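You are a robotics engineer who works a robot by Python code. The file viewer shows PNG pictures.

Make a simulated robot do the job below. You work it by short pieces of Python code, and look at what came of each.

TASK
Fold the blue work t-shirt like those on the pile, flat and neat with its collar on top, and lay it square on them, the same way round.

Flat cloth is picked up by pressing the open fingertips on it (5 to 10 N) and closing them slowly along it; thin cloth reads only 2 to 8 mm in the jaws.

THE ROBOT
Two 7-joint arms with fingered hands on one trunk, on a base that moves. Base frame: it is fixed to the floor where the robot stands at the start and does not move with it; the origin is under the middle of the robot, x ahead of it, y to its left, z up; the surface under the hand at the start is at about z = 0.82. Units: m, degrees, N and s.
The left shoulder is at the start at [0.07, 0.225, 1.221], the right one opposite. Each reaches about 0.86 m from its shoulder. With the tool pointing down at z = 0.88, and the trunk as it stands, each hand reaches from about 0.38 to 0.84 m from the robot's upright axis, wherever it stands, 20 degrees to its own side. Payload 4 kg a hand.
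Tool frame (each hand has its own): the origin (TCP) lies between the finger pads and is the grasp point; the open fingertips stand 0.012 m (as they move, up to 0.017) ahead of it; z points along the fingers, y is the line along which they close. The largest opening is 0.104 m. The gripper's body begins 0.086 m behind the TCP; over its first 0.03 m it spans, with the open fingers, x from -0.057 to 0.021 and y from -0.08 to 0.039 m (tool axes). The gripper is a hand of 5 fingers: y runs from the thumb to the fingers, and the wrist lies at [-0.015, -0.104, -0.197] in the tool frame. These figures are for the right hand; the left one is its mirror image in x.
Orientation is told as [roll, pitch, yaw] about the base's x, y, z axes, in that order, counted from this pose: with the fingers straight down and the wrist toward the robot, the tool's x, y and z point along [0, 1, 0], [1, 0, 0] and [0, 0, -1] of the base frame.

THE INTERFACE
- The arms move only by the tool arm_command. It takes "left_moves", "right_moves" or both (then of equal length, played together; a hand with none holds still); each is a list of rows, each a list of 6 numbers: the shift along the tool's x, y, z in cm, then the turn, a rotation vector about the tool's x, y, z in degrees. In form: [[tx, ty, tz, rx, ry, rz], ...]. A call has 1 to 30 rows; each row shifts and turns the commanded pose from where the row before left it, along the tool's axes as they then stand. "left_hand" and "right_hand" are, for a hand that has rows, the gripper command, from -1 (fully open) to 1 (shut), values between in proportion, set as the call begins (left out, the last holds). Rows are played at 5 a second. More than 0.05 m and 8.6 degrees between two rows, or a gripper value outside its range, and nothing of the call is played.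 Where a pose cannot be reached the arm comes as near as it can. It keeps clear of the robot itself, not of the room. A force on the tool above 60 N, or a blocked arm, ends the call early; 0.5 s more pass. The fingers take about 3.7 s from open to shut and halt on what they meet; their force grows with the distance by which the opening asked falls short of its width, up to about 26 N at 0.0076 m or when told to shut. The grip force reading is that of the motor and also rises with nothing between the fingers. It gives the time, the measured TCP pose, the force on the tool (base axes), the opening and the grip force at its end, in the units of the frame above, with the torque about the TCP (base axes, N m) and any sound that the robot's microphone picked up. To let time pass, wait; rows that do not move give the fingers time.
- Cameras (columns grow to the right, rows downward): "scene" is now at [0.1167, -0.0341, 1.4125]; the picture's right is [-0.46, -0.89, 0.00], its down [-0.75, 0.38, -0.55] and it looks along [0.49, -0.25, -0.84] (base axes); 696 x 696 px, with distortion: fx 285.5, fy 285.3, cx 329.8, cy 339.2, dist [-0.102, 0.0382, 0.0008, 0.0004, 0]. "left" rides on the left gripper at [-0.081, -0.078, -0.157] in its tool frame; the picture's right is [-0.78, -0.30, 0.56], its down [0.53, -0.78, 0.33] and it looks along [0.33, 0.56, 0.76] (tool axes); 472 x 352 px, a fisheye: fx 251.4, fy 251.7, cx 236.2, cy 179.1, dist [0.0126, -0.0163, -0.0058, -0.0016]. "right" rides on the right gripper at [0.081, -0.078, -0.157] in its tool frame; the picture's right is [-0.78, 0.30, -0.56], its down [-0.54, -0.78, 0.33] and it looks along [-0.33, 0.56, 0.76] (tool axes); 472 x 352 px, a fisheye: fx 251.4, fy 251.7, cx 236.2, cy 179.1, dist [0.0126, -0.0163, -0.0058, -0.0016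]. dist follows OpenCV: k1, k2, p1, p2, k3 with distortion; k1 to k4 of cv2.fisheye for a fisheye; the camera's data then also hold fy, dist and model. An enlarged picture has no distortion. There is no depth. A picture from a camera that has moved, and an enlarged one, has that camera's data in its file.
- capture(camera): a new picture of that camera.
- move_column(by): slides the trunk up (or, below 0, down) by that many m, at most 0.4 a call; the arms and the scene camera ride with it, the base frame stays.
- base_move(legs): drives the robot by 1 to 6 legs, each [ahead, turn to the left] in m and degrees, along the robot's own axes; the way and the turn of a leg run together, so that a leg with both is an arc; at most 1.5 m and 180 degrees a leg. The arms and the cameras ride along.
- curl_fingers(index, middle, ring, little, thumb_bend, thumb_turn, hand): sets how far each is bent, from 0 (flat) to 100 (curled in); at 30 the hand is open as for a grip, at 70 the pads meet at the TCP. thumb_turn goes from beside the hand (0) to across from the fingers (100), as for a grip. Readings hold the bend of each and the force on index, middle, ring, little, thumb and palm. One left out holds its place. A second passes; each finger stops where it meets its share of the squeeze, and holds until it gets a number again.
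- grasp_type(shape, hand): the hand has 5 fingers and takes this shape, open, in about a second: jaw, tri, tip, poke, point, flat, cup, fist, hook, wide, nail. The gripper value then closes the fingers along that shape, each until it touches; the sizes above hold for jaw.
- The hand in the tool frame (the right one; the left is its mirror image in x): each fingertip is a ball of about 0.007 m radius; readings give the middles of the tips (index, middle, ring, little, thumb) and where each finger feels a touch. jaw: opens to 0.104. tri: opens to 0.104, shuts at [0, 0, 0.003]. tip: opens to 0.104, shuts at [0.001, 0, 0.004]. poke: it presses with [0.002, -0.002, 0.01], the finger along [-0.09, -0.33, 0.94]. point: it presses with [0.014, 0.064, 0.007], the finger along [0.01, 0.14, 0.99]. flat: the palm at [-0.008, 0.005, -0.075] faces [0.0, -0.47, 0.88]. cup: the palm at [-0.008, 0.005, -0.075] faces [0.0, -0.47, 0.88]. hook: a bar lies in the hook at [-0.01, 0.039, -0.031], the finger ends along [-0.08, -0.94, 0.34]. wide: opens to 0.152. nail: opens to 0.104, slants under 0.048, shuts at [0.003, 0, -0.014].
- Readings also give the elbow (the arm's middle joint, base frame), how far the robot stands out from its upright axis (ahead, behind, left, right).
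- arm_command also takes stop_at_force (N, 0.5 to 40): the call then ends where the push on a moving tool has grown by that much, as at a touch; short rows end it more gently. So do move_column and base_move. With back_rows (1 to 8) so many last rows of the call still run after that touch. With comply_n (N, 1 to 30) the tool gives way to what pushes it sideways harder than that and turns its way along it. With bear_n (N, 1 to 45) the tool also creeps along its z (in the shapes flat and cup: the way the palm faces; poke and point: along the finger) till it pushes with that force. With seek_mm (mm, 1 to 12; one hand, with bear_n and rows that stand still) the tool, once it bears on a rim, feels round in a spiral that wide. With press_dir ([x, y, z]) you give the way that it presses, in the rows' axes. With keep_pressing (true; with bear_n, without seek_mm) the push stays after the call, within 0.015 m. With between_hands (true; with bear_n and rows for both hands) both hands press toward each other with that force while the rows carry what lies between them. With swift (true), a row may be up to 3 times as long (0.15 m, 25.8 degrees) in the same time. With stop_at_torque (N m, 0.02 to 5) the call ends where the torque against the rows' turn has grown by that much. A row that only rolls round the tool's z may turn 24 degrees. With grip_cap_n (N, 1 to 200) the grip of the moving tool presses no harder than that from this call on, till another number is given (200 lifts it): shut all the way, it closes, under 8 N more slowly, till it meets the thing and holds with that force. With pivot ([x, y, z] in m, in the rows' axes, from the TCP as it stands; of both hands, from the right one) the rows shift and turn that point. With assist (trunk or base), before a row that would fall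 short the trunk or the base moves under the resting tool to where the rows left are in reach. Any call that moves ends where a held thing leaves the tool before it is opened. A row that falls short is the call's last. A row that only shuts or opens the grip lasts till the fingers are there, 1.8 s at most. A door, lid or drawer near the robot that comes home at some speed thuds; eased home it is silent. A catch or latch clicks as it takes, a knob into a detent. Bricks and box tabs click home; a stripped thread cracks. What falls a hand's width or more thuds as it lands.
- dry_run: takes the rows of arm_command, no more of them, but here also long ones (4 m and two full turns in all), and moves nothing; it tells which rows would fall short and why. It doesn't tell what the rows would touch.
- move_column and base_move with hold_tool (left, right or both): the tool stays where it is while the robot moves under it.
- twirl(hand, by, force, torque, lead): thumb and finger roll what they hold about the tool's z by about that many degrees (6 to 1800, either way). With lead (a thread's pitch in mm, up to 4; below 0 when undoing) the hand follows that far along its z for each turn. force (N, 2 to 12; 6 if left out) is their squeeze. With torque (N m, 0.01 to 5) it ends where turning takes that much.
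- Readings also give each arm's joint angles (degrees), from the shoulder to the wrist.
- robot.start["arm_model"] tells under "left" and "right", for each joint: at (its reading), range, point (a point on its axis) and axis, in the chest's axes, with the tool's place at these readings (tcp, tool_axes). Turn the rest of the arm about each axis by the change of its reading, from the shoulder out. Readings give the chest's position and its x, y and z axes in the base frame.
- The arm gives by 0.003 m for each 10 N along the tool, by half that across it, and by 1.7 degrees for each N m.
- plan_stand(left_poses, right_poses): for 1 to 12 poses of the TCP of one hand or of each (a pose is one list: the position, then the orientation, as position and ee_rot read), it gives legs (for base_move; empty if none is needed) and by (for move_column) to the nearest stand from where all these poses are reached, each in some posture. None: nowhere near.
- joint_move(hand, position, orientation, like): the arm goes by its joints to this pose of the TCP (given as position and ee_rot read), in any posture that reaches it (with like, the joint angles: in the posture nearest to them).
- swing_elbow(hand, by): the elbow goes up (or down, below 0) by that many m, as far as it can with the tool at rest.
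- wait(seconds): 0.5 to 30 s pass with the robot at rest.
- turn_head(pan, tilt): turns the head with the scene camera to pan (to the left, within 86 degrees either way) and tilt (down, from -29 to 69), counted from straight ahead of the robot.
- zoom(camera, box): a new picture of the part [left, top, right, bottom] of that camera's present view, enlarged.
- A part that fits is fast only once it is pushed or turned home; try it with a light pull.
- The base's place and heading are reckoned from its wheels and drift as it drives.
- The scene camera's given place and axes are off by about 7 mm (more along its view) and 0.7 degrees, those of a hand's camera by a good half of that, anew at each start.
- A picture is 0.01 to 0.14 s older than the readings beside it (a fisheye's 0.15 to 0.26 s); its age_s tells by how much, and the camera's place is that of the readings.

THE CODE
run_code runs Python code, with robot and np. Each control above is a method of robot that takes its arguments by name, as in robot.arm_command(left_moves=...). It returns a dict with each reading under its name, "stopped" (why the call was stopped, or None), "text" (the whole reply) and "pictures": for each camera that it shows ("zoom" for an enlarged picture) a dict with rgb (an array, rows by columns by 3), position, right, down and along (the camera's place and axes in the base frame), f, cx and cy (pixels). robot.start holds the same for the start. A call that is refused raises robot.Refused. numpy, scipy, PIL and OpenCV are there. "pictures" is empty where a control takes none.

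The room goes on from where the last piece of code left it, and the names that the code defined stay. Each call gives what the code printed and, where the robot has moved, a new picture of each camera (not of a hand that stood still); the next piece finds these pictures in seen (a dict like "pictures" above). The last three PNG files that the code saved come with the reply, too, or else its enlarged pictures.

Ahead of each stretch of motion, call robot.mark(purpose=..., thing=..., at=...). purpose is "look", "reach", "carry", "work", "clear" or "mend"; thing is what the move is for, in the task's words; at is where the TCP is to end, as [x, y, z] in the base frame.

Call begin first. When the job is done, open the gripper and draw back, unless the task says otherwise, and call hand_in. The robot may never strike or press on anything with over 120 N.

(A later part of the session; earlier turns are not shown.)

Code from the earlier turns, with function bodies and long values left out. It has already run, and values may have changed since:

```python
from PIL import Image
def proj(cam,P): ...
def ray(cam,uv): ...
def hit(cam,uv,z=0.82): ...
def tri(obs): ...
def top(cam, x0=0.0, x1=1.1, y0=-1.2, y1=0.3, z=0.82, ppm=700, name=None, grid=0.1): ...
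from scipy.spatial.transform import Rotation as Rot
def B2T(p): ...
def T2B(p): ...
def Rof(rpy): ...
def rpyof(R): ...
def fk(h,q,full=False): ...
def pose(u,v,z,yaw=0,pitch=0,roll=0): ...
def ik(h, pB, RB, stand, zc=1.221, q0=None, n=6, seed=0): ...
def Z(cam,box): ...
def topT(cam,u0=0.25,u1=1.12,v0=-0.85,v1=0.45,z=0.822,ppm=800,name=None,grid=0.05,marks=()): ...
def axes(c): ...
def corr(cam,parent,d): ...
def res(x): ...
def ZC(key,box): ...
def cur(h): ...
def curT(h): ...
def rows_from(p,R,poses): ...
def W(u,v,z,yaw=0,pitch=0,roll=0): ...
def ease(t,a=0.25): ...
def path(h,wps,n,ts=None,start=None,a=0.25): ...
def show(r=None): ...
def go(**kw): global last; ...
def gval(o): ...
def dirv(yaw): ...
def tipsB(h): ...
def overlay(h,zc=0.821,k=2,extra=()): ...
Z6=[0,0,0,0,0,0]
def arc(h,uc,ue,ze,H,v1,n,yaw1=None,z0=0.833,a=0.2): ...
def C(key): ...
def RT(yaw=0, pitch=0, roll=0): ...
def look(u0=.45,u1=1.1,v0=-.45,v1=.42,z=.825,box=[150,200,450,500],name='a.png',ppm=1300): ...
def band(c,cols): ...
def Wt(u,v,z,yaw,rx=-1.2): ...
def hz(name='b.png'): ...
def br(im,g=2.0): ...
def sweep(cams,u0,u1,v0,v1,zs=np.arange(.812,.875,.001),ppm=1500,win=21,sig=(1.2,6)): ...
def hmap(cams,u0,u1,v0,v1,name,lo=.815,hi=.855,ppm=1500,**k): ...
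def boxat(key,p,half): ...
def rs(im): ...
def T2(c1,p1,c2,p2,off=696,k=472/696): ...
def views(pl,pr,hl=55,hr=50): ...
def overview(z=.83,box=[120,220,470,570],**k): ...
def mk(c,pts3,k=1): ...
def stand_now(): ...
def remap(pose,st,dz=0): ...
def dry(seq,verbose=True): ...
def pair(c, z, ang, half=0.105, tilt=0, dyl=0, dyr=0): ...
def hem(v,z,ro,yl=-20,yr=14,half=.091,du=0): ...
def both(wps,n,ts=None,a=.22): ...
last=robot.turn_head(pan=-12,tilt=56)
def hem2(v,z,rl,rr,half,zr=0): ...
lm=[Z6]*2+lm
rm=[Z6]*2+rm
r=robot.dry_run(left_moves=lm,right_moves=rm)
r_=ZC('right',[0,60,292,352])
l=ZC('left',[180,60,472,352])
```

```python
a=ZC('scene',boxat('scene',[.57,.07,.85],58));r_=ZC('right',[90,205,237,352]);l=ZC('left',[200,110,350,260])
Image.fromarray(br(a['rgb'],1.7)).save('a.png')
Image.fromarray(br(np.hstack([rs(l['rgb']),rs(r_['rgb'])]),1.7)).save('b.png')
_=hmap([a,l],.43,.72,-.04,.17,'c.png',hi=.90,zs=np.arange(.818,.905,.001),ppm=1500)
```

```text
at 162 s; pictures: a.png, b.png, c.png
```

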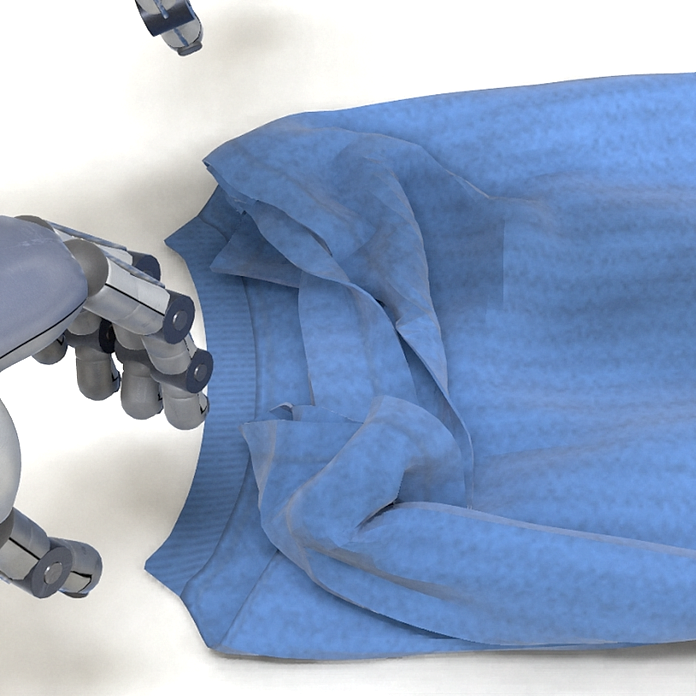

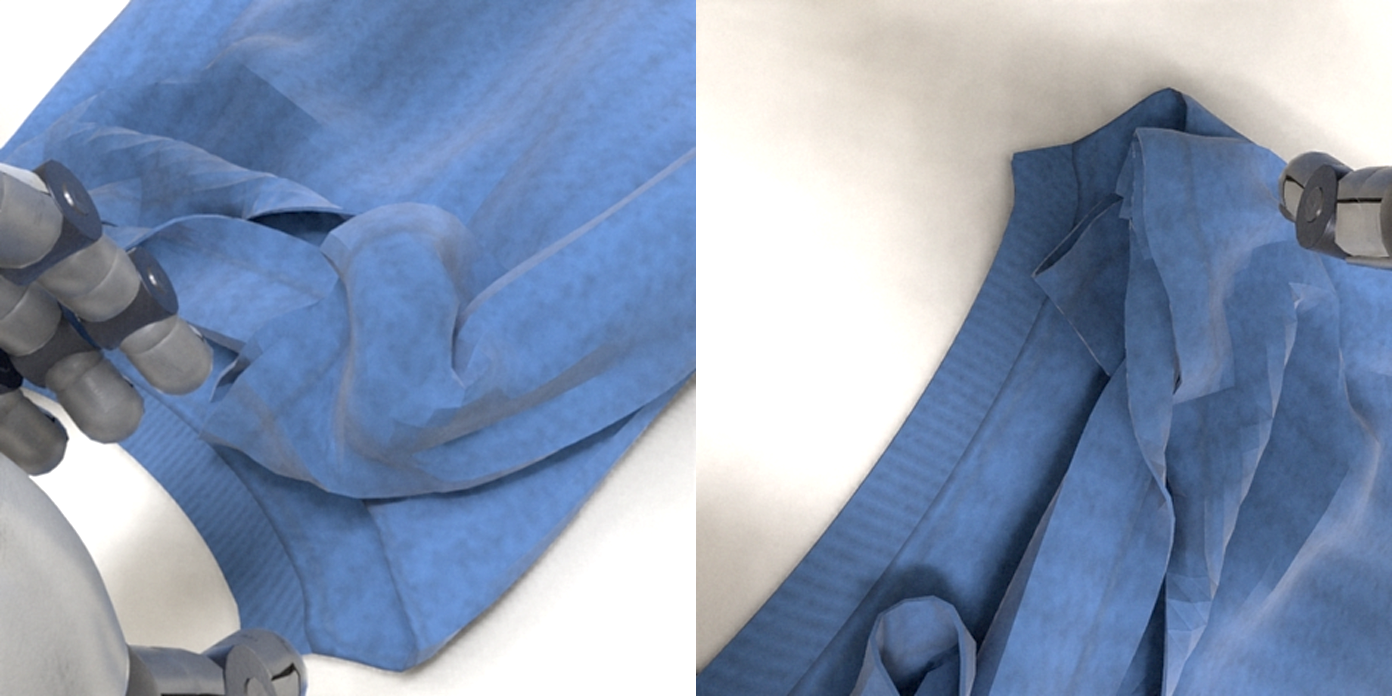

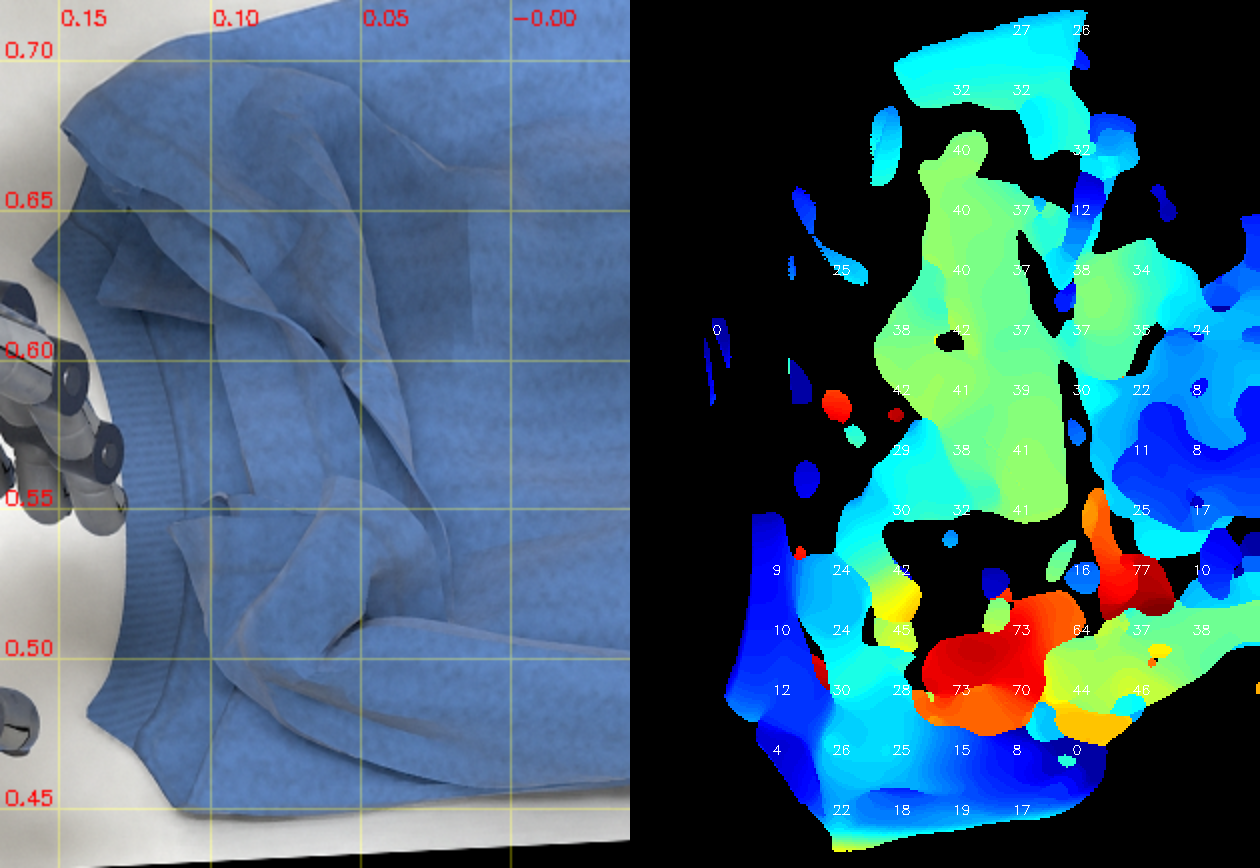

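```python
l=ZC('left',[245,135,335,225]);r_=ZC('right',[20,200,172,352]);r2=ZC('right',[0,60,292,352])
for n,p1,p2 in [('top',(383,397),(322,248)),('far end',(462,455),(472,238)),('crease',(360,530),(460,380)),('flap corner',(243,424),(212,402)),('hem mid',(398,325),(245,216))]:
    print(n,*T2(a,p1,ZC('left',[200,110,350,260]),p2,off=0))
Image.fromarray(br(np.hstack([rs(l['rgb']),rs(r_['rgb'])]),1.7)).save('b.png')
pp=[[.52,.06,.89],[.51,.04,.89],[.49,.07,.89]]
Image.fromarray(np.hstack([mk(a,pp),mk(r2,pp)])).save('a.png')
```

```text
top [0.532  0.0519 0.8777] 0.0004
far end [0.5114 0.0212 0.8681] 0.0031
crease [0.4781 0.0553 0.8741] 0.0013
flap corner [0.5194 0.1026 0.8757] 0.0001
hem mid [0.5803 0.0522 0.8529] 0.0002
at 162 s; pictures: b.png, a.png
```

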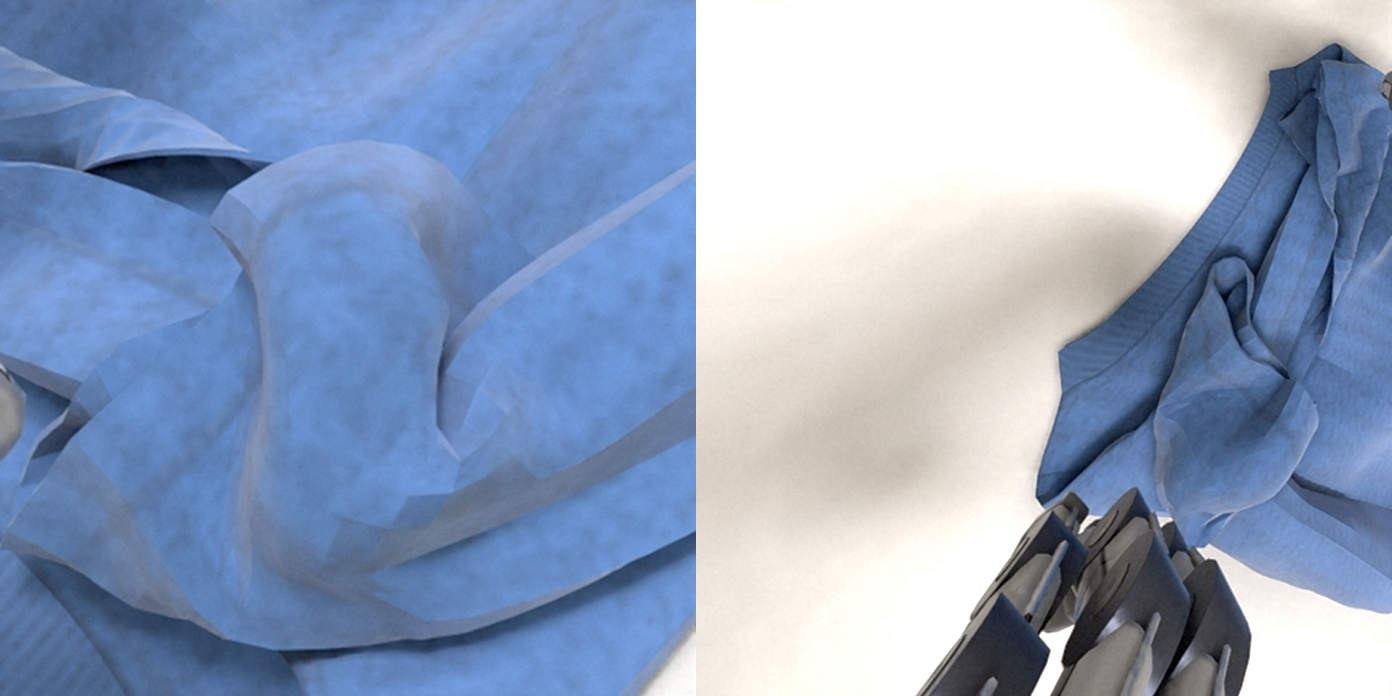

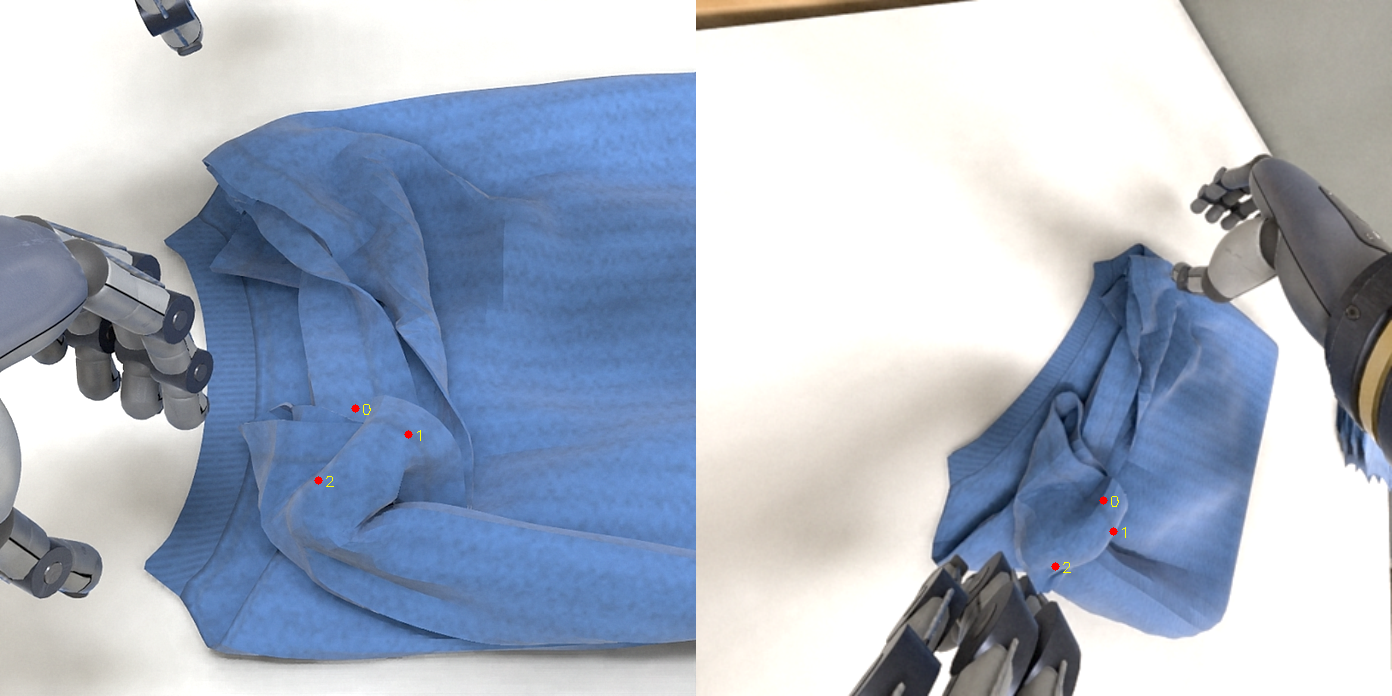

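```python
def Wp(u,v,z,yaw,pitch=0):
    # lean about the tool's own x axis: pitch>0 puts the fingers lower than the thumb
    p,R=W(u,v,z,yaw);return p,R@Rot.from_euler('x',pitch,degrees=True).as_matrix()
print(B2T(Wp(.5,0,.9,-66,30)[1].T))
robot.mark(purpose='mend',thing='blue work t-shirt, curled near hem corner',at=list(T2B([.506,.027,.869])))
lm=path('left',[Wp(.48,.09,.95,-42,6),Wp(.512,.022,.93,-62,24),Wp(.515,.012,.905,-66,30)],16,ts=[.4,.8,1])
rm=path('right',[W(.68,-.05,.96,20),W(.66,-.19,.94,25),W(.655,-.20,.935,25)],16,ts=[.4,.8,1])
G=Wp(.506,.027,.869,-66,30)
l2_=path('left',[G],3,start=Wp(.515,.012,.905,-66,30))+path('left',[Wp(.485,.075,.895,-66,-10),Wp(.458,.112,.862,-66,-50)],10,start=G)
r=robot.dry_run(left_moves=lm+l2_,right_moves=rm+[Z6]*13);print(r['text'][:600])
assert 'fall short' not in r['text']
go(left_moves=lm,right_moves=rm,left_hand=gval(.05))
l=ZC('left',[170,130,370,330]);a=ZC('scene',boxat('scene',[.53,.04,.86],58))
pp=[[.5165,.0035,.8495],[.494,.054,.8815],[.511,.021,.868],[.532,.052,.878]]
Image.fromarray(np.hstack([mk(a,pp),mk(l,pp)])).save('a.png')
```

```text
[[ 0.9135  0.4067  0.    ]
 [ 0.3522 -0.7912 -0.5   ]
 [-0.2034  0.4568 -0.866 ]]
every row is in reach
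left fingertips at the last pose, as now bent (base frame): [[0.462, -0.089, 0.882], [0.479, -0.089, 0.882], [0.494, -0.085, 0.885], [0.51, -0.077, 0.894], [0.466, -0.05, 0.837]]
right fingertips at the last pose, as now bent (base frame): [[0.563, -0.421, 0.931], [0.564, -0.438, 0.931], [0.565, -0.454, 0.935], [0.568, -0.469, 0.947], [0.503, -0.43, 0.932]]
stopped None clock 165.2 base [ 0.0975 -0.025 ] 14.8 chest z 1.2213
left [0.5152 0.0109 0.9061] [  0.1  29.6 -66.4] F [0.6, 1.5, 0.6] open 0.0491 grip 0.0 ff [0.0, 0.0, 0.0, 0.0, 0.1, 0.0] q [99.7, -1.3, -117.3, 90.7, 99.6, -55.4, 6.3] elb [0.4277 0.2691 1.268 ]
right [ 0.6549 -0.1998  0.9353] [ 0.  -0.1 24.9] F [1.9, -0.9, 1.2] open 0.0449 grip 0.1 ff [0.0, 0.1, 0.0, 0.0, 0.0, 0.0] q [57.2, 75.9, -70.3, 119.6, 53.0, -53.3, 42.5] elb [ 0.3862 -0.5079  1.174 ]
  > left joints allow a turn about the tool's z of: [80.0, -60.0]
  > right joints allow a turn about the tool's z of: [130.0, -200.0]
at 165 s; pictures: scene, right, left, a.png
```

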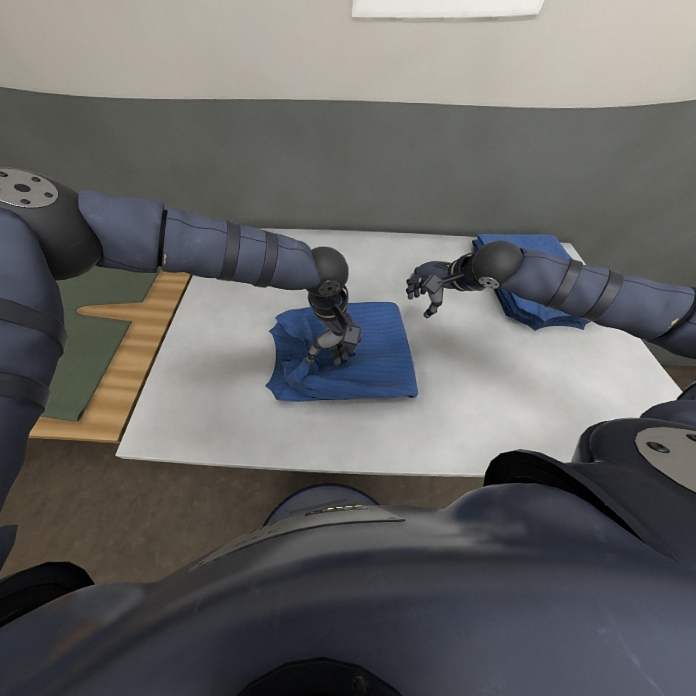

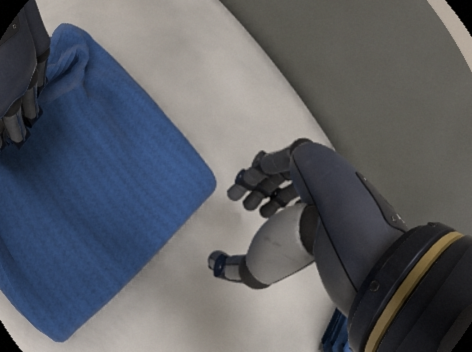

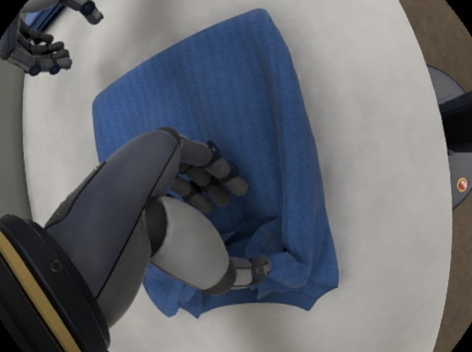

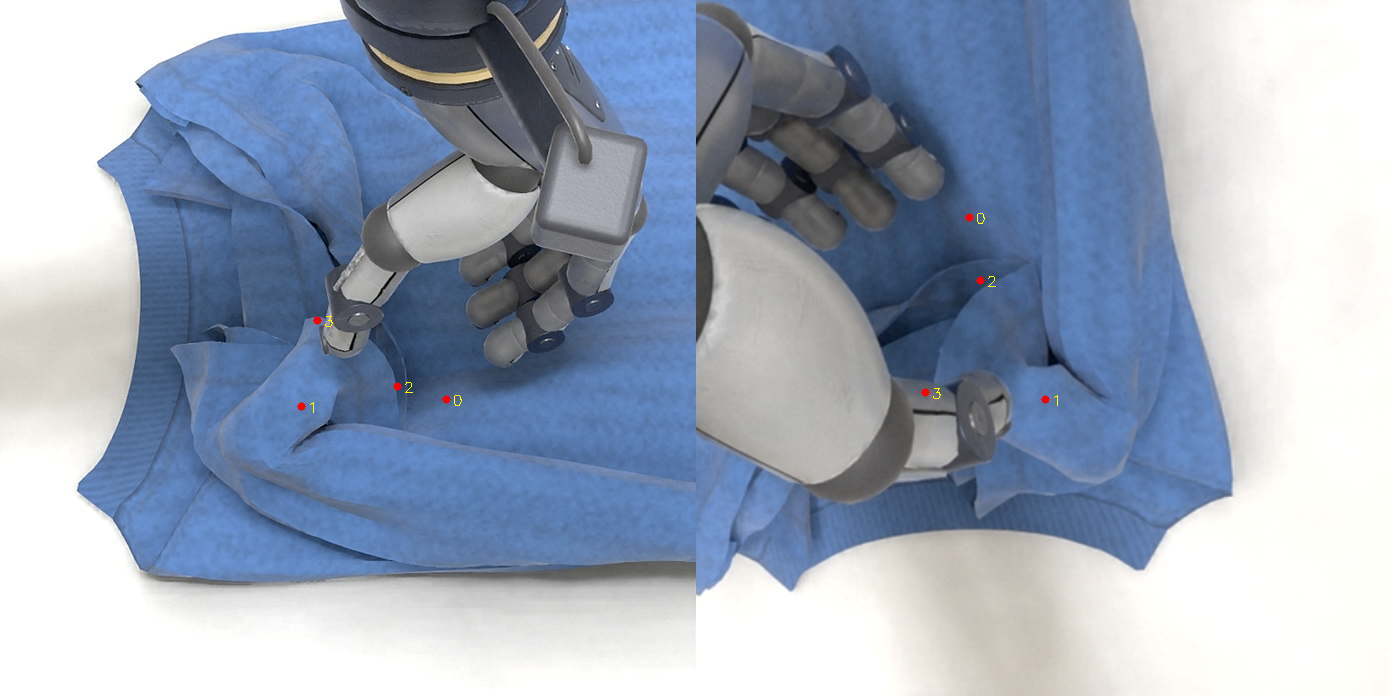

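```python
l3=ZC('left',[215,180,325,290])
for p1,p2 in [((403,428),(1035,262)),((405,385),(975,259)),((385,330),(905,303)),((330,426),(1050,362))]:
    print(*T2(a,p1,l,p2))
Image.fromarray(br(rs(l3['rgb']),1.9)).save('b.png')
_=hmap([a,l],.46,.60,-.05,.10,'c.png',lo=.82,hi=.895,zs=np.arange(.818,.90,.001),ppm=2400,win=25)
```

```text
[0.4931 0.0172 0.8694] 0.0007
[0.5155 0.0175 0.859 ] 0.0018
[0.5423 0.0287 0.8561] 0.0006
[0.4915 0.0446 0.8746] 0.0013
at 165 s; pictures: b.png, c.png
```

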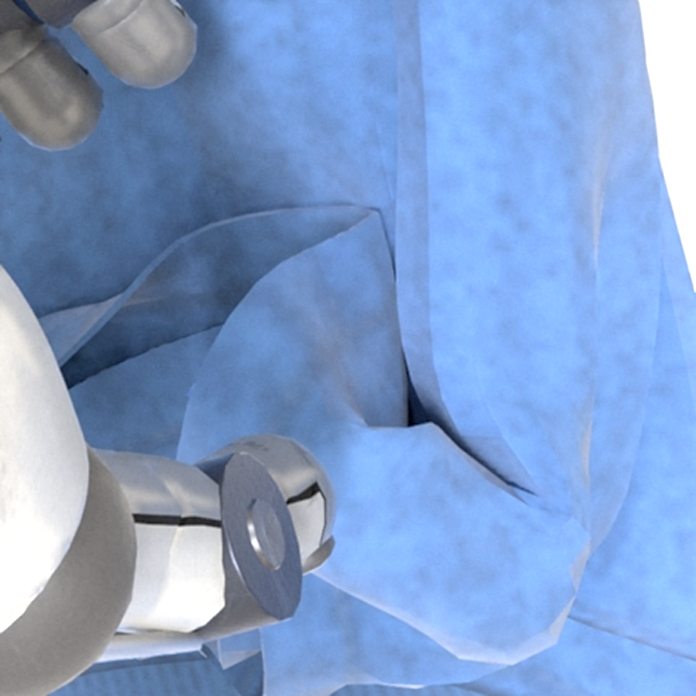

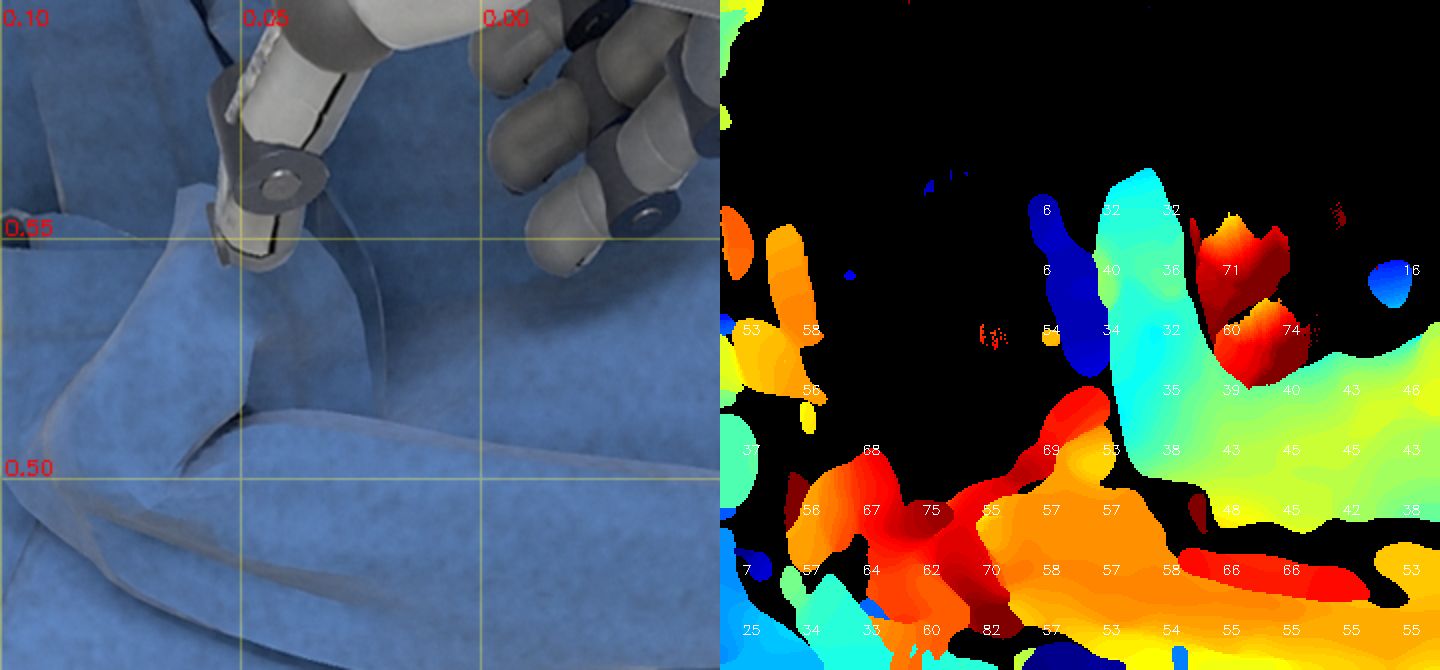

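```python
go(left_moves=path('left',[Wp(.503,.028,.8725,-66,30)],5))
l0=ZC('left',[180,160,340,320])
go(left_moves=[[0,-0.07,0.05,0,0,0]]*8+[Z6]*3,left_hand=1,grip_cap_n=12)
print(last['left_fingertips'])
l1=ZC('left',[180,160,340,320])
Image.fromarray(br(np.hstack([rs(l0['rgb']),rs(l1['rgb'])]),1.7)).save('b.png')
Image.fromarray(br(ZC('scene',boxat('scene',[.53,.04,.86],58))['rgb'],1.6)).save('a.png')
```

```text
stopped None clock 166.7 base [ 0.0975 -0.025 ] 14.8 chest z 1.2204
left [0.5023 0.0277 0.8721] [  0.1  29.6 -65.9] F [1.6, 0.4, 0.9] open 0.0491 grip 0.0 ff [0.1, 0.2, 0.0, 0.0, 0.0, 0.1] q [95.1, 1.7, -118.1, 93.5, 92.5, -54.6, 9.4] elb [0.426  0.2867 1.24  ]
right [ 0.6548 -0.1998  0.9352] [ 0.  -0.2 24.9] F [2.1, -0.8, 1.2] open 0.0449 grip 0.0 ff [0.0, 0.0, 0.1, 0.1, 0.0, 0.0] q [57.3, 75.9, -70.2, 119.6, 53.1, -53.4, 42.5] elb [ 0.3862 -0.5079  1.173 ]
  > left joints allow a turn about the tool's z of: [90.0, -80.0]
stopped None clock 171.8 base [ 0.0975 -0.025 ] 14.8 chest z 1.2214
left [0.4998 0.0338 0.8713] [  0.1  29.6 -65.9] F [0.7, 0.9, -0.4] open 0.0 grip 12.0 ff [0.0, 0.0, 0.1, 0.0, 0.0, 0.0] q [94.2, 3.1, -117.4, 94.6, 90.9, -55.3, 9.7] elb [0.4249 0.2949 1.237 ]
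right [ 0.6548 -0.2     0.9349] [ 0.  -0.1 24.9] F [2.0, -1.0, 1.5] open 0.0449 grip 0.1 ff [0.0, 0.1, 0.0, 0.0, 0.1, 0.0] q [57.1, 75.9, -70.3, 119.6, 52.9, -53.3, 42.6] elb [ 0.3862 -0.5079  1.174 ]
  > left_mean force: [0.77, 1.0, -0.33]
  > right_mean force: [2.09, -0.97, 1.49]
  > left joints allow a turn about the tool's z of: [90.0, -90.0]
[[-0.0068, 0.0017, 0.0041], [0.0115, 0.0027, 0.0045], [0.027, -0.0007, 0.0001], [0.0433, 0.0019, -0.0127], [-0.0009, -0.0051, 0.0034]]
at 172 s; pictures: scene, left, b.png, a.png
```

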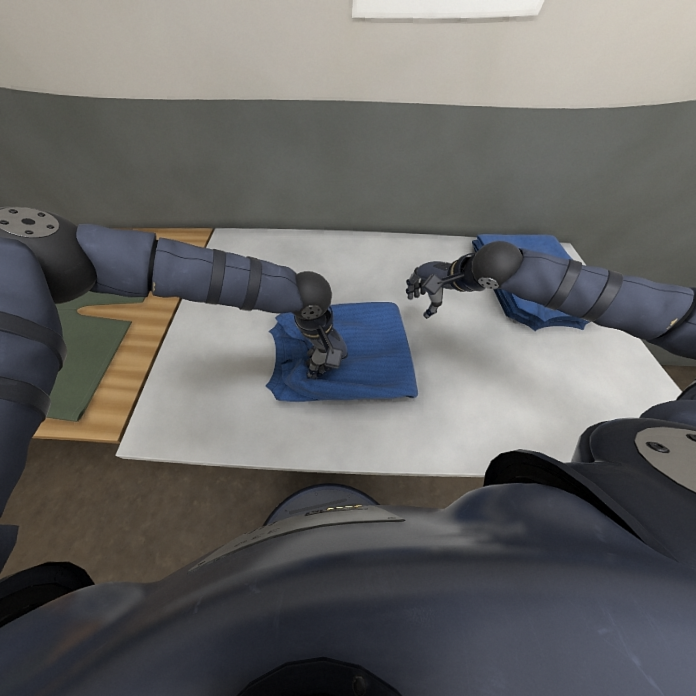

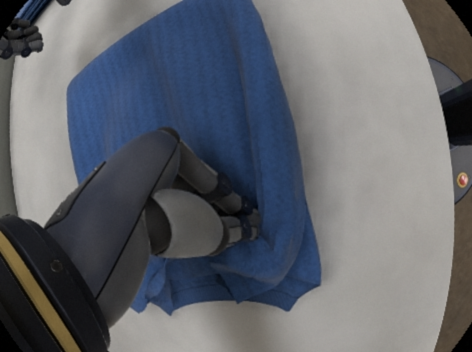

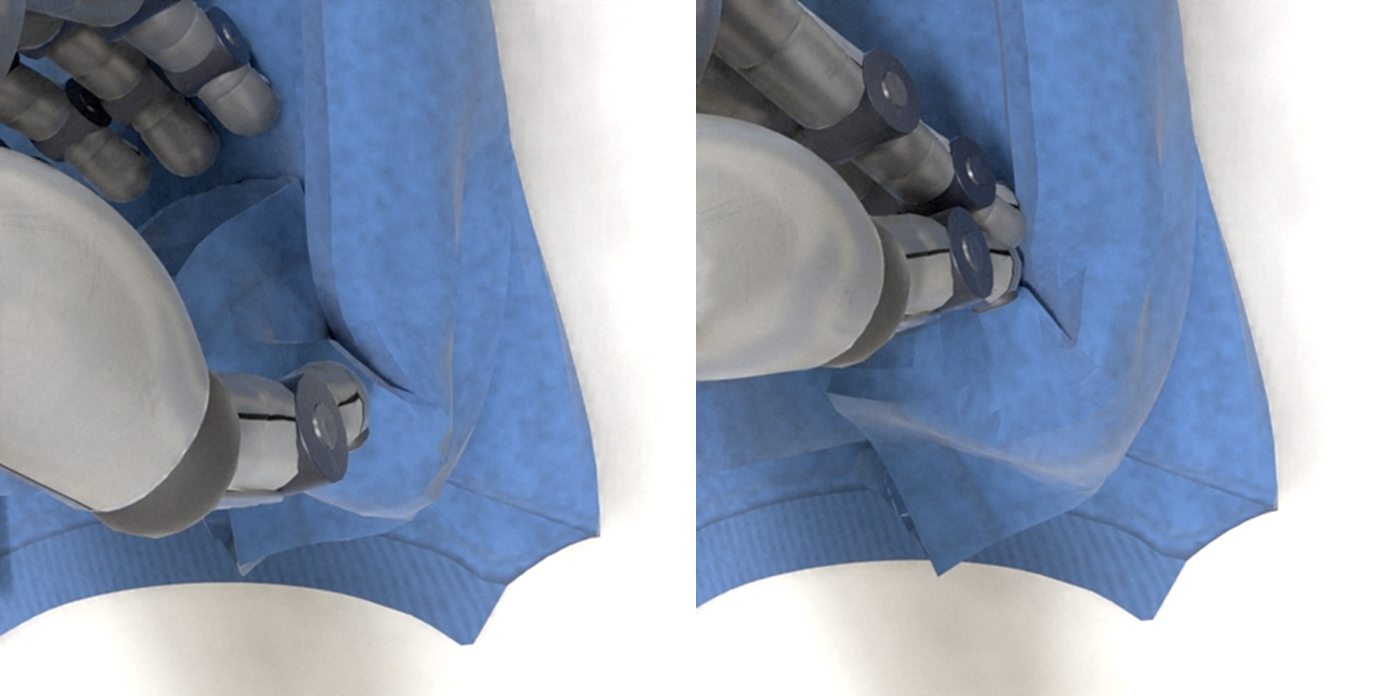

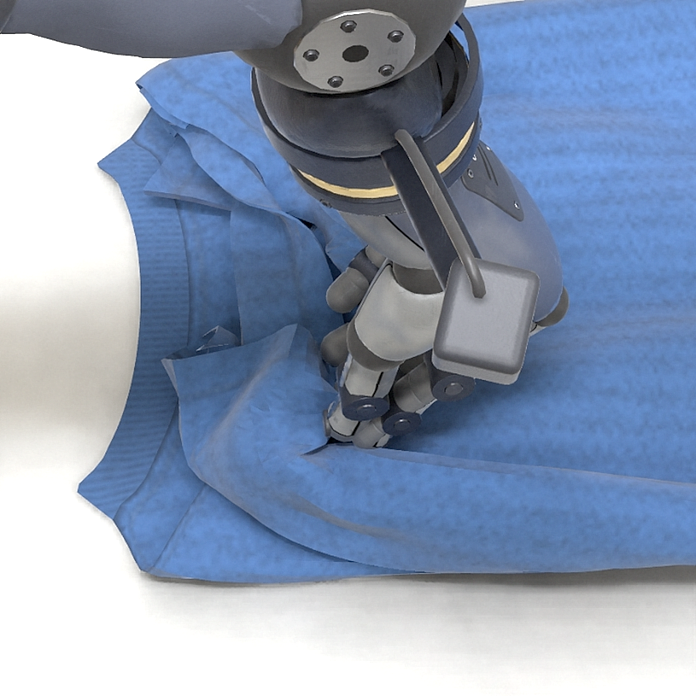

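```python
go(left_moves=path('left',[Wp(.492,.052,.897,-66,12)],5))
print(last['left_fingertips'])
l1=ZC('left',[180,160,340,320])
Image.fromarray(br(np.hstack([ZC('scene',boxat('scene',[.53,.04,.86],58))['rgb'],rs(l1['rgb'])]),1.7)).save('b.png')
```

```text
stopped None clock 173.4 base [ 0.0975 -0.025 ] 14.8 chest z 1.2214
left [0.4921 0.0524 0.8975] [ -0.3  12.3 -65.9] F [0.0, 1.9, -0.2] open 0.0 grip 12.0 ff [0.0, 0.0, 0.0, 0.1, 0.0, 0.0] q [94.7, 19.6, -115.2, 109.3, 81.1, -41.9, 11.8] elb [0.3872 0.381  1.239 ]
right [ 0.6547 -0.1998  0.9352] [ 0.  -0.1 24.9] F [1.4, -0.1, 0.9] open 0.0449 grip 0.1 ff [0.1, 0.0, 0.0, 0.0, 0.0, 0.0] q [57.2, 75.9, -70.3, 119.6, 52.9, -53.3, 42.6] elb [ 0.3862 -0.5079  1.174 ]
  > left joints allow a turn about the tool's z of: [170.0, -160.0]
[[-0.0068, 0.0017, 0.0041], [0.0112, 0.0014, 0.0051], [0.027, -0.0007, 0.0001], [0.0433, 0.0019, -0.0127], [-0.0009, -0.0051, 0.0034]]
at 173 s; pictures: scene, left, b.png
```

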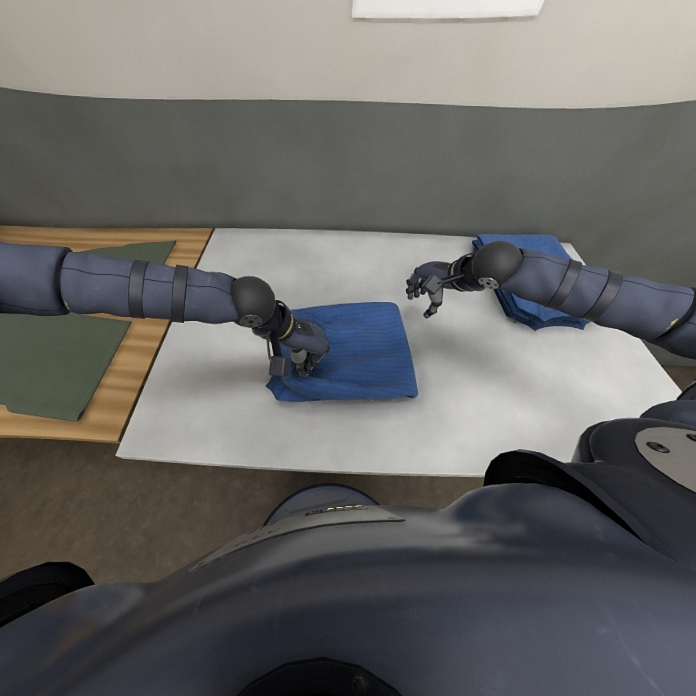

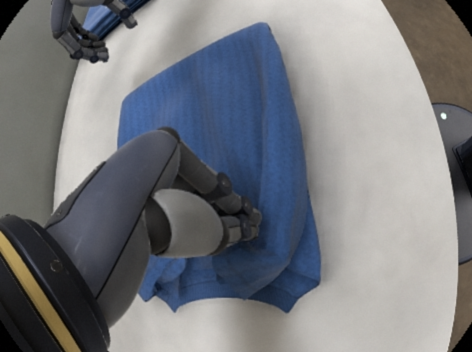

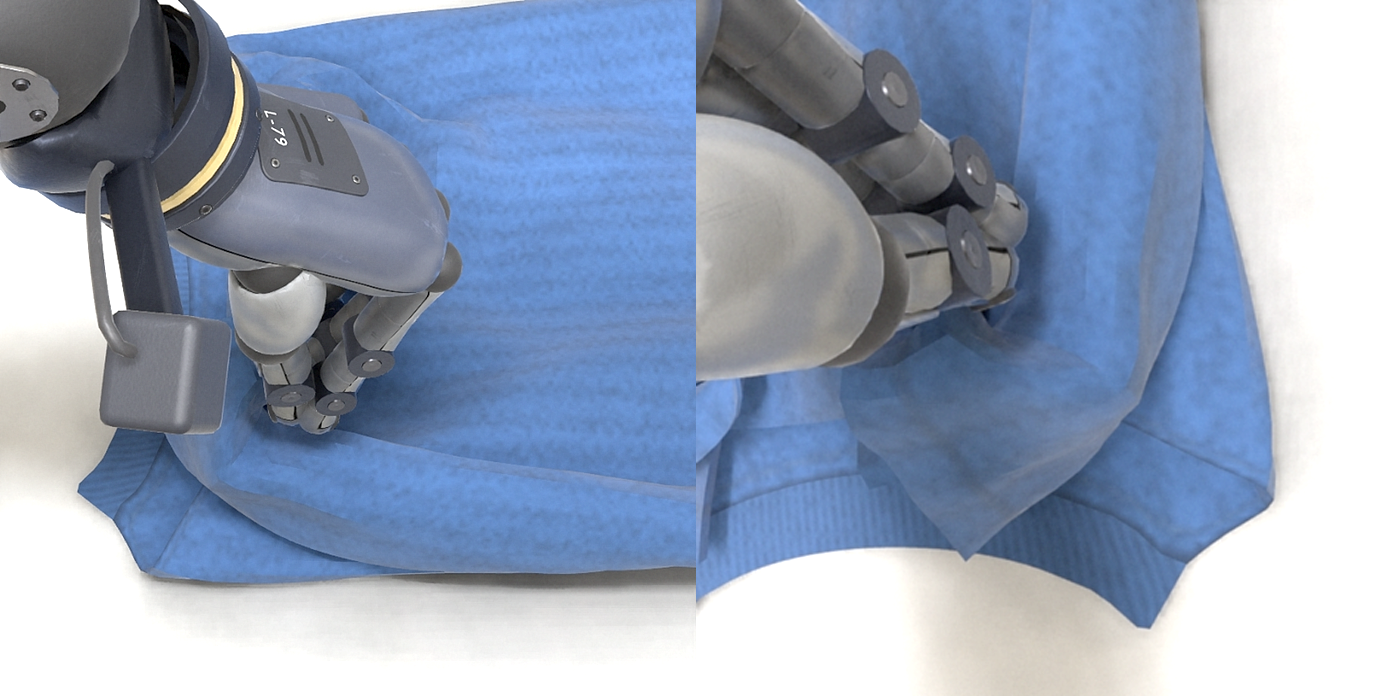

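```python
lm=path('left',[Wp(.476,.088,.897,-66,-22),Wp(.460,.116,.868,-66,-50)],11)
r=robot.dry_run(left_moves=lm);print(r['text'][:300])
go(left_moves=lm)
l1=ZC('left',[170,110,390,330])
Image.fromarray(br(np.hstack([ZC('scene',boxat('scene',[.55,.06,.86],62))['rgb'],rs(l1['rgb'])]),1.7)).save('b.png')
```

```text
every row is in reach
left fingertips at the last pose, as now bent (base frame): [[0.463, -0.068, 0.867], [0.482, -0.068, 0.866], [0.497, -0.062, 0.868], [0.513, -0.054, 0.877], [0.469, -0.063, 0.861]]
stopped None clock 176.3 base [ 0.0975 -0.025 ] 14.8 chest z 1.2215
left [0.4604 0.1154 0.8682] [  0.2 -50.1 -66.1] F [-0.8, 2.2, -1.6] open 0.0 grip 3.0 ff [0.0, 0.0, 0.0, 0.1, 0.0, 0.0] q [73.5, 47.4, -129.9, 103.1, 47.6, 43.0, 7.8] elb [0.2594 0.4904 1.143 ]
right [ 0.6549 -0.2     0.9354] [ 0.  -0.2 24.9] F [1.4, -1.1, 0.0] open 0.0449 grip 0.0 ff [0.0, 0.0, 0.0, 0.0, 0.1, 0.1] q [57.2, 75.9, -70.3, 119.6, 53.0, -53.3, 42.5] elb [ 0.3862 -0.5079  1.174 ]
  > left joints allow a turn about the tool's z of: [220.0, -100.0]
at 178 s; pictures: scene, left, b.png
```

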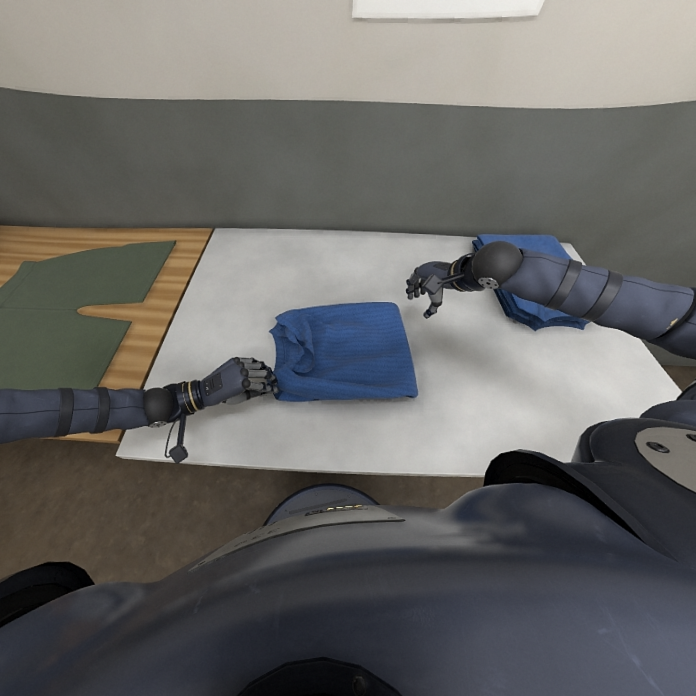

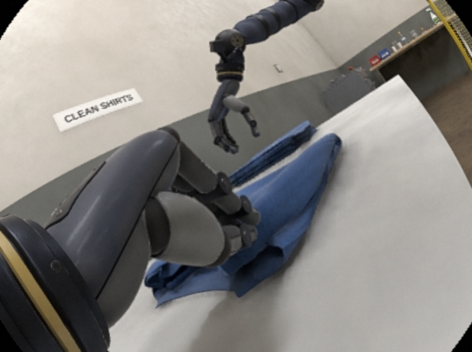

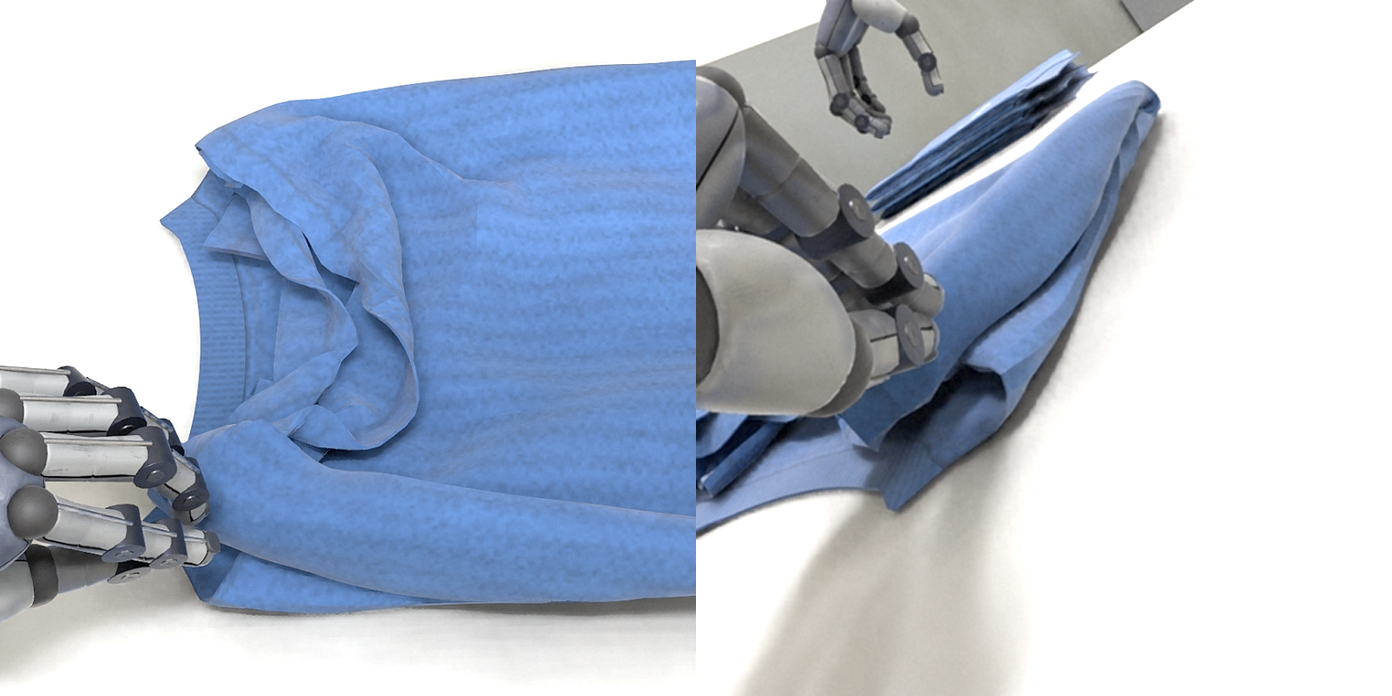

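```python
lm=path('left',[Wp(.47,.125,.915,-70,-32),Wp(.51,.07,.95,-76,-5),Wp(.545,.02,.93,-80,18)],16,ts=[.3,.65,1])
rm=path('right',[W(.615,-.145,.90,35),W(.61,-.14,.875,35)],16,ts=[.7,1])
r=robot.dry_run(left_moves=lm+path('left',[Wp(.545,.01,.85,-80,20)],3,start=Wp(.545,.02,.93,-80,18)),right_moves=rm+[[0,0,1.2,0,0,0]]*3);print(r['text'][:500])
assert 'fall short' not in r['text']
go(left_moves=lm,right_moves=rm,left_hand=gval(.03),right_hand=gval(.085))
l=ZC('left',[170,150,372,352]);a=ZC('scene',boxat('scene',[.55,.04,.86],58));r_=ZC('right',[0,0,200,200])
Image.fromarray(br(np.hstack([a['rgb'],rs(l['rgb'])]),1.7)).save('b.png')
_=hmap([a,l],.43,.62,-.03,.16,'c.png',lo=.82,hi=.895,zs=np.arange(.818,.90,.001),ppm=1900,win=23)
```

```text
every row is in reach
left fingertips at the last pose, as now bent (base frame): [[0.503, -0.192, 0.845], [0.52, -0.196, 0.844], [0.535, -0.202, 0.848], [0.549, -0.211, 0.858], [0.512, -0.185, 0.849]]
right fingertips at the last pose, as now bent (base frame): [[0.541, -0.344, 0.835], [0.545, -0.36, 0.835], [0.549, -0.376, 0.839], [0.554, -0.39, 0.851], [0.484, -0.363, 0.836]]
stopped None clock 184.0 base [ 0.0975 -0.025 ] 14.8 chest z 1.22
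left [0.5446 0.0193 0.9291] [  0.   18.1 -80. ] F [0.4, 0.5, 0.0] open 0.0281 grip 0.1 ff [0.0, 0.0, 0.0, 0.1, 0.0, 0.0] q [123.2, -13.8, -146.3, 91.2, -8.1, 25.8, 120.9] elb [0.3941 0.1942 1.38  ]
right [ 0.6095 -0.1403  0.8749] [-0.1  0.2 35. ] F [1.1, -1.9, 0.3] open 0.0864 grip 0.1 ff [0.0, 0.0, 0.0, 0.0, 0.0, 0.0] q [50.7, 68.7, -74.4, 122.3, 41.3, -50.5, 44.9] elb [ 0.405  -0.4875  1.137 ]
  > left joints allow a turn about the tool's z of: [70.0, -10.0]
  > right joints allow a turn about the tool's z of: [130.0, -210.0]
at 184 s; pictures: scene, right, left, b.png, c.png
```

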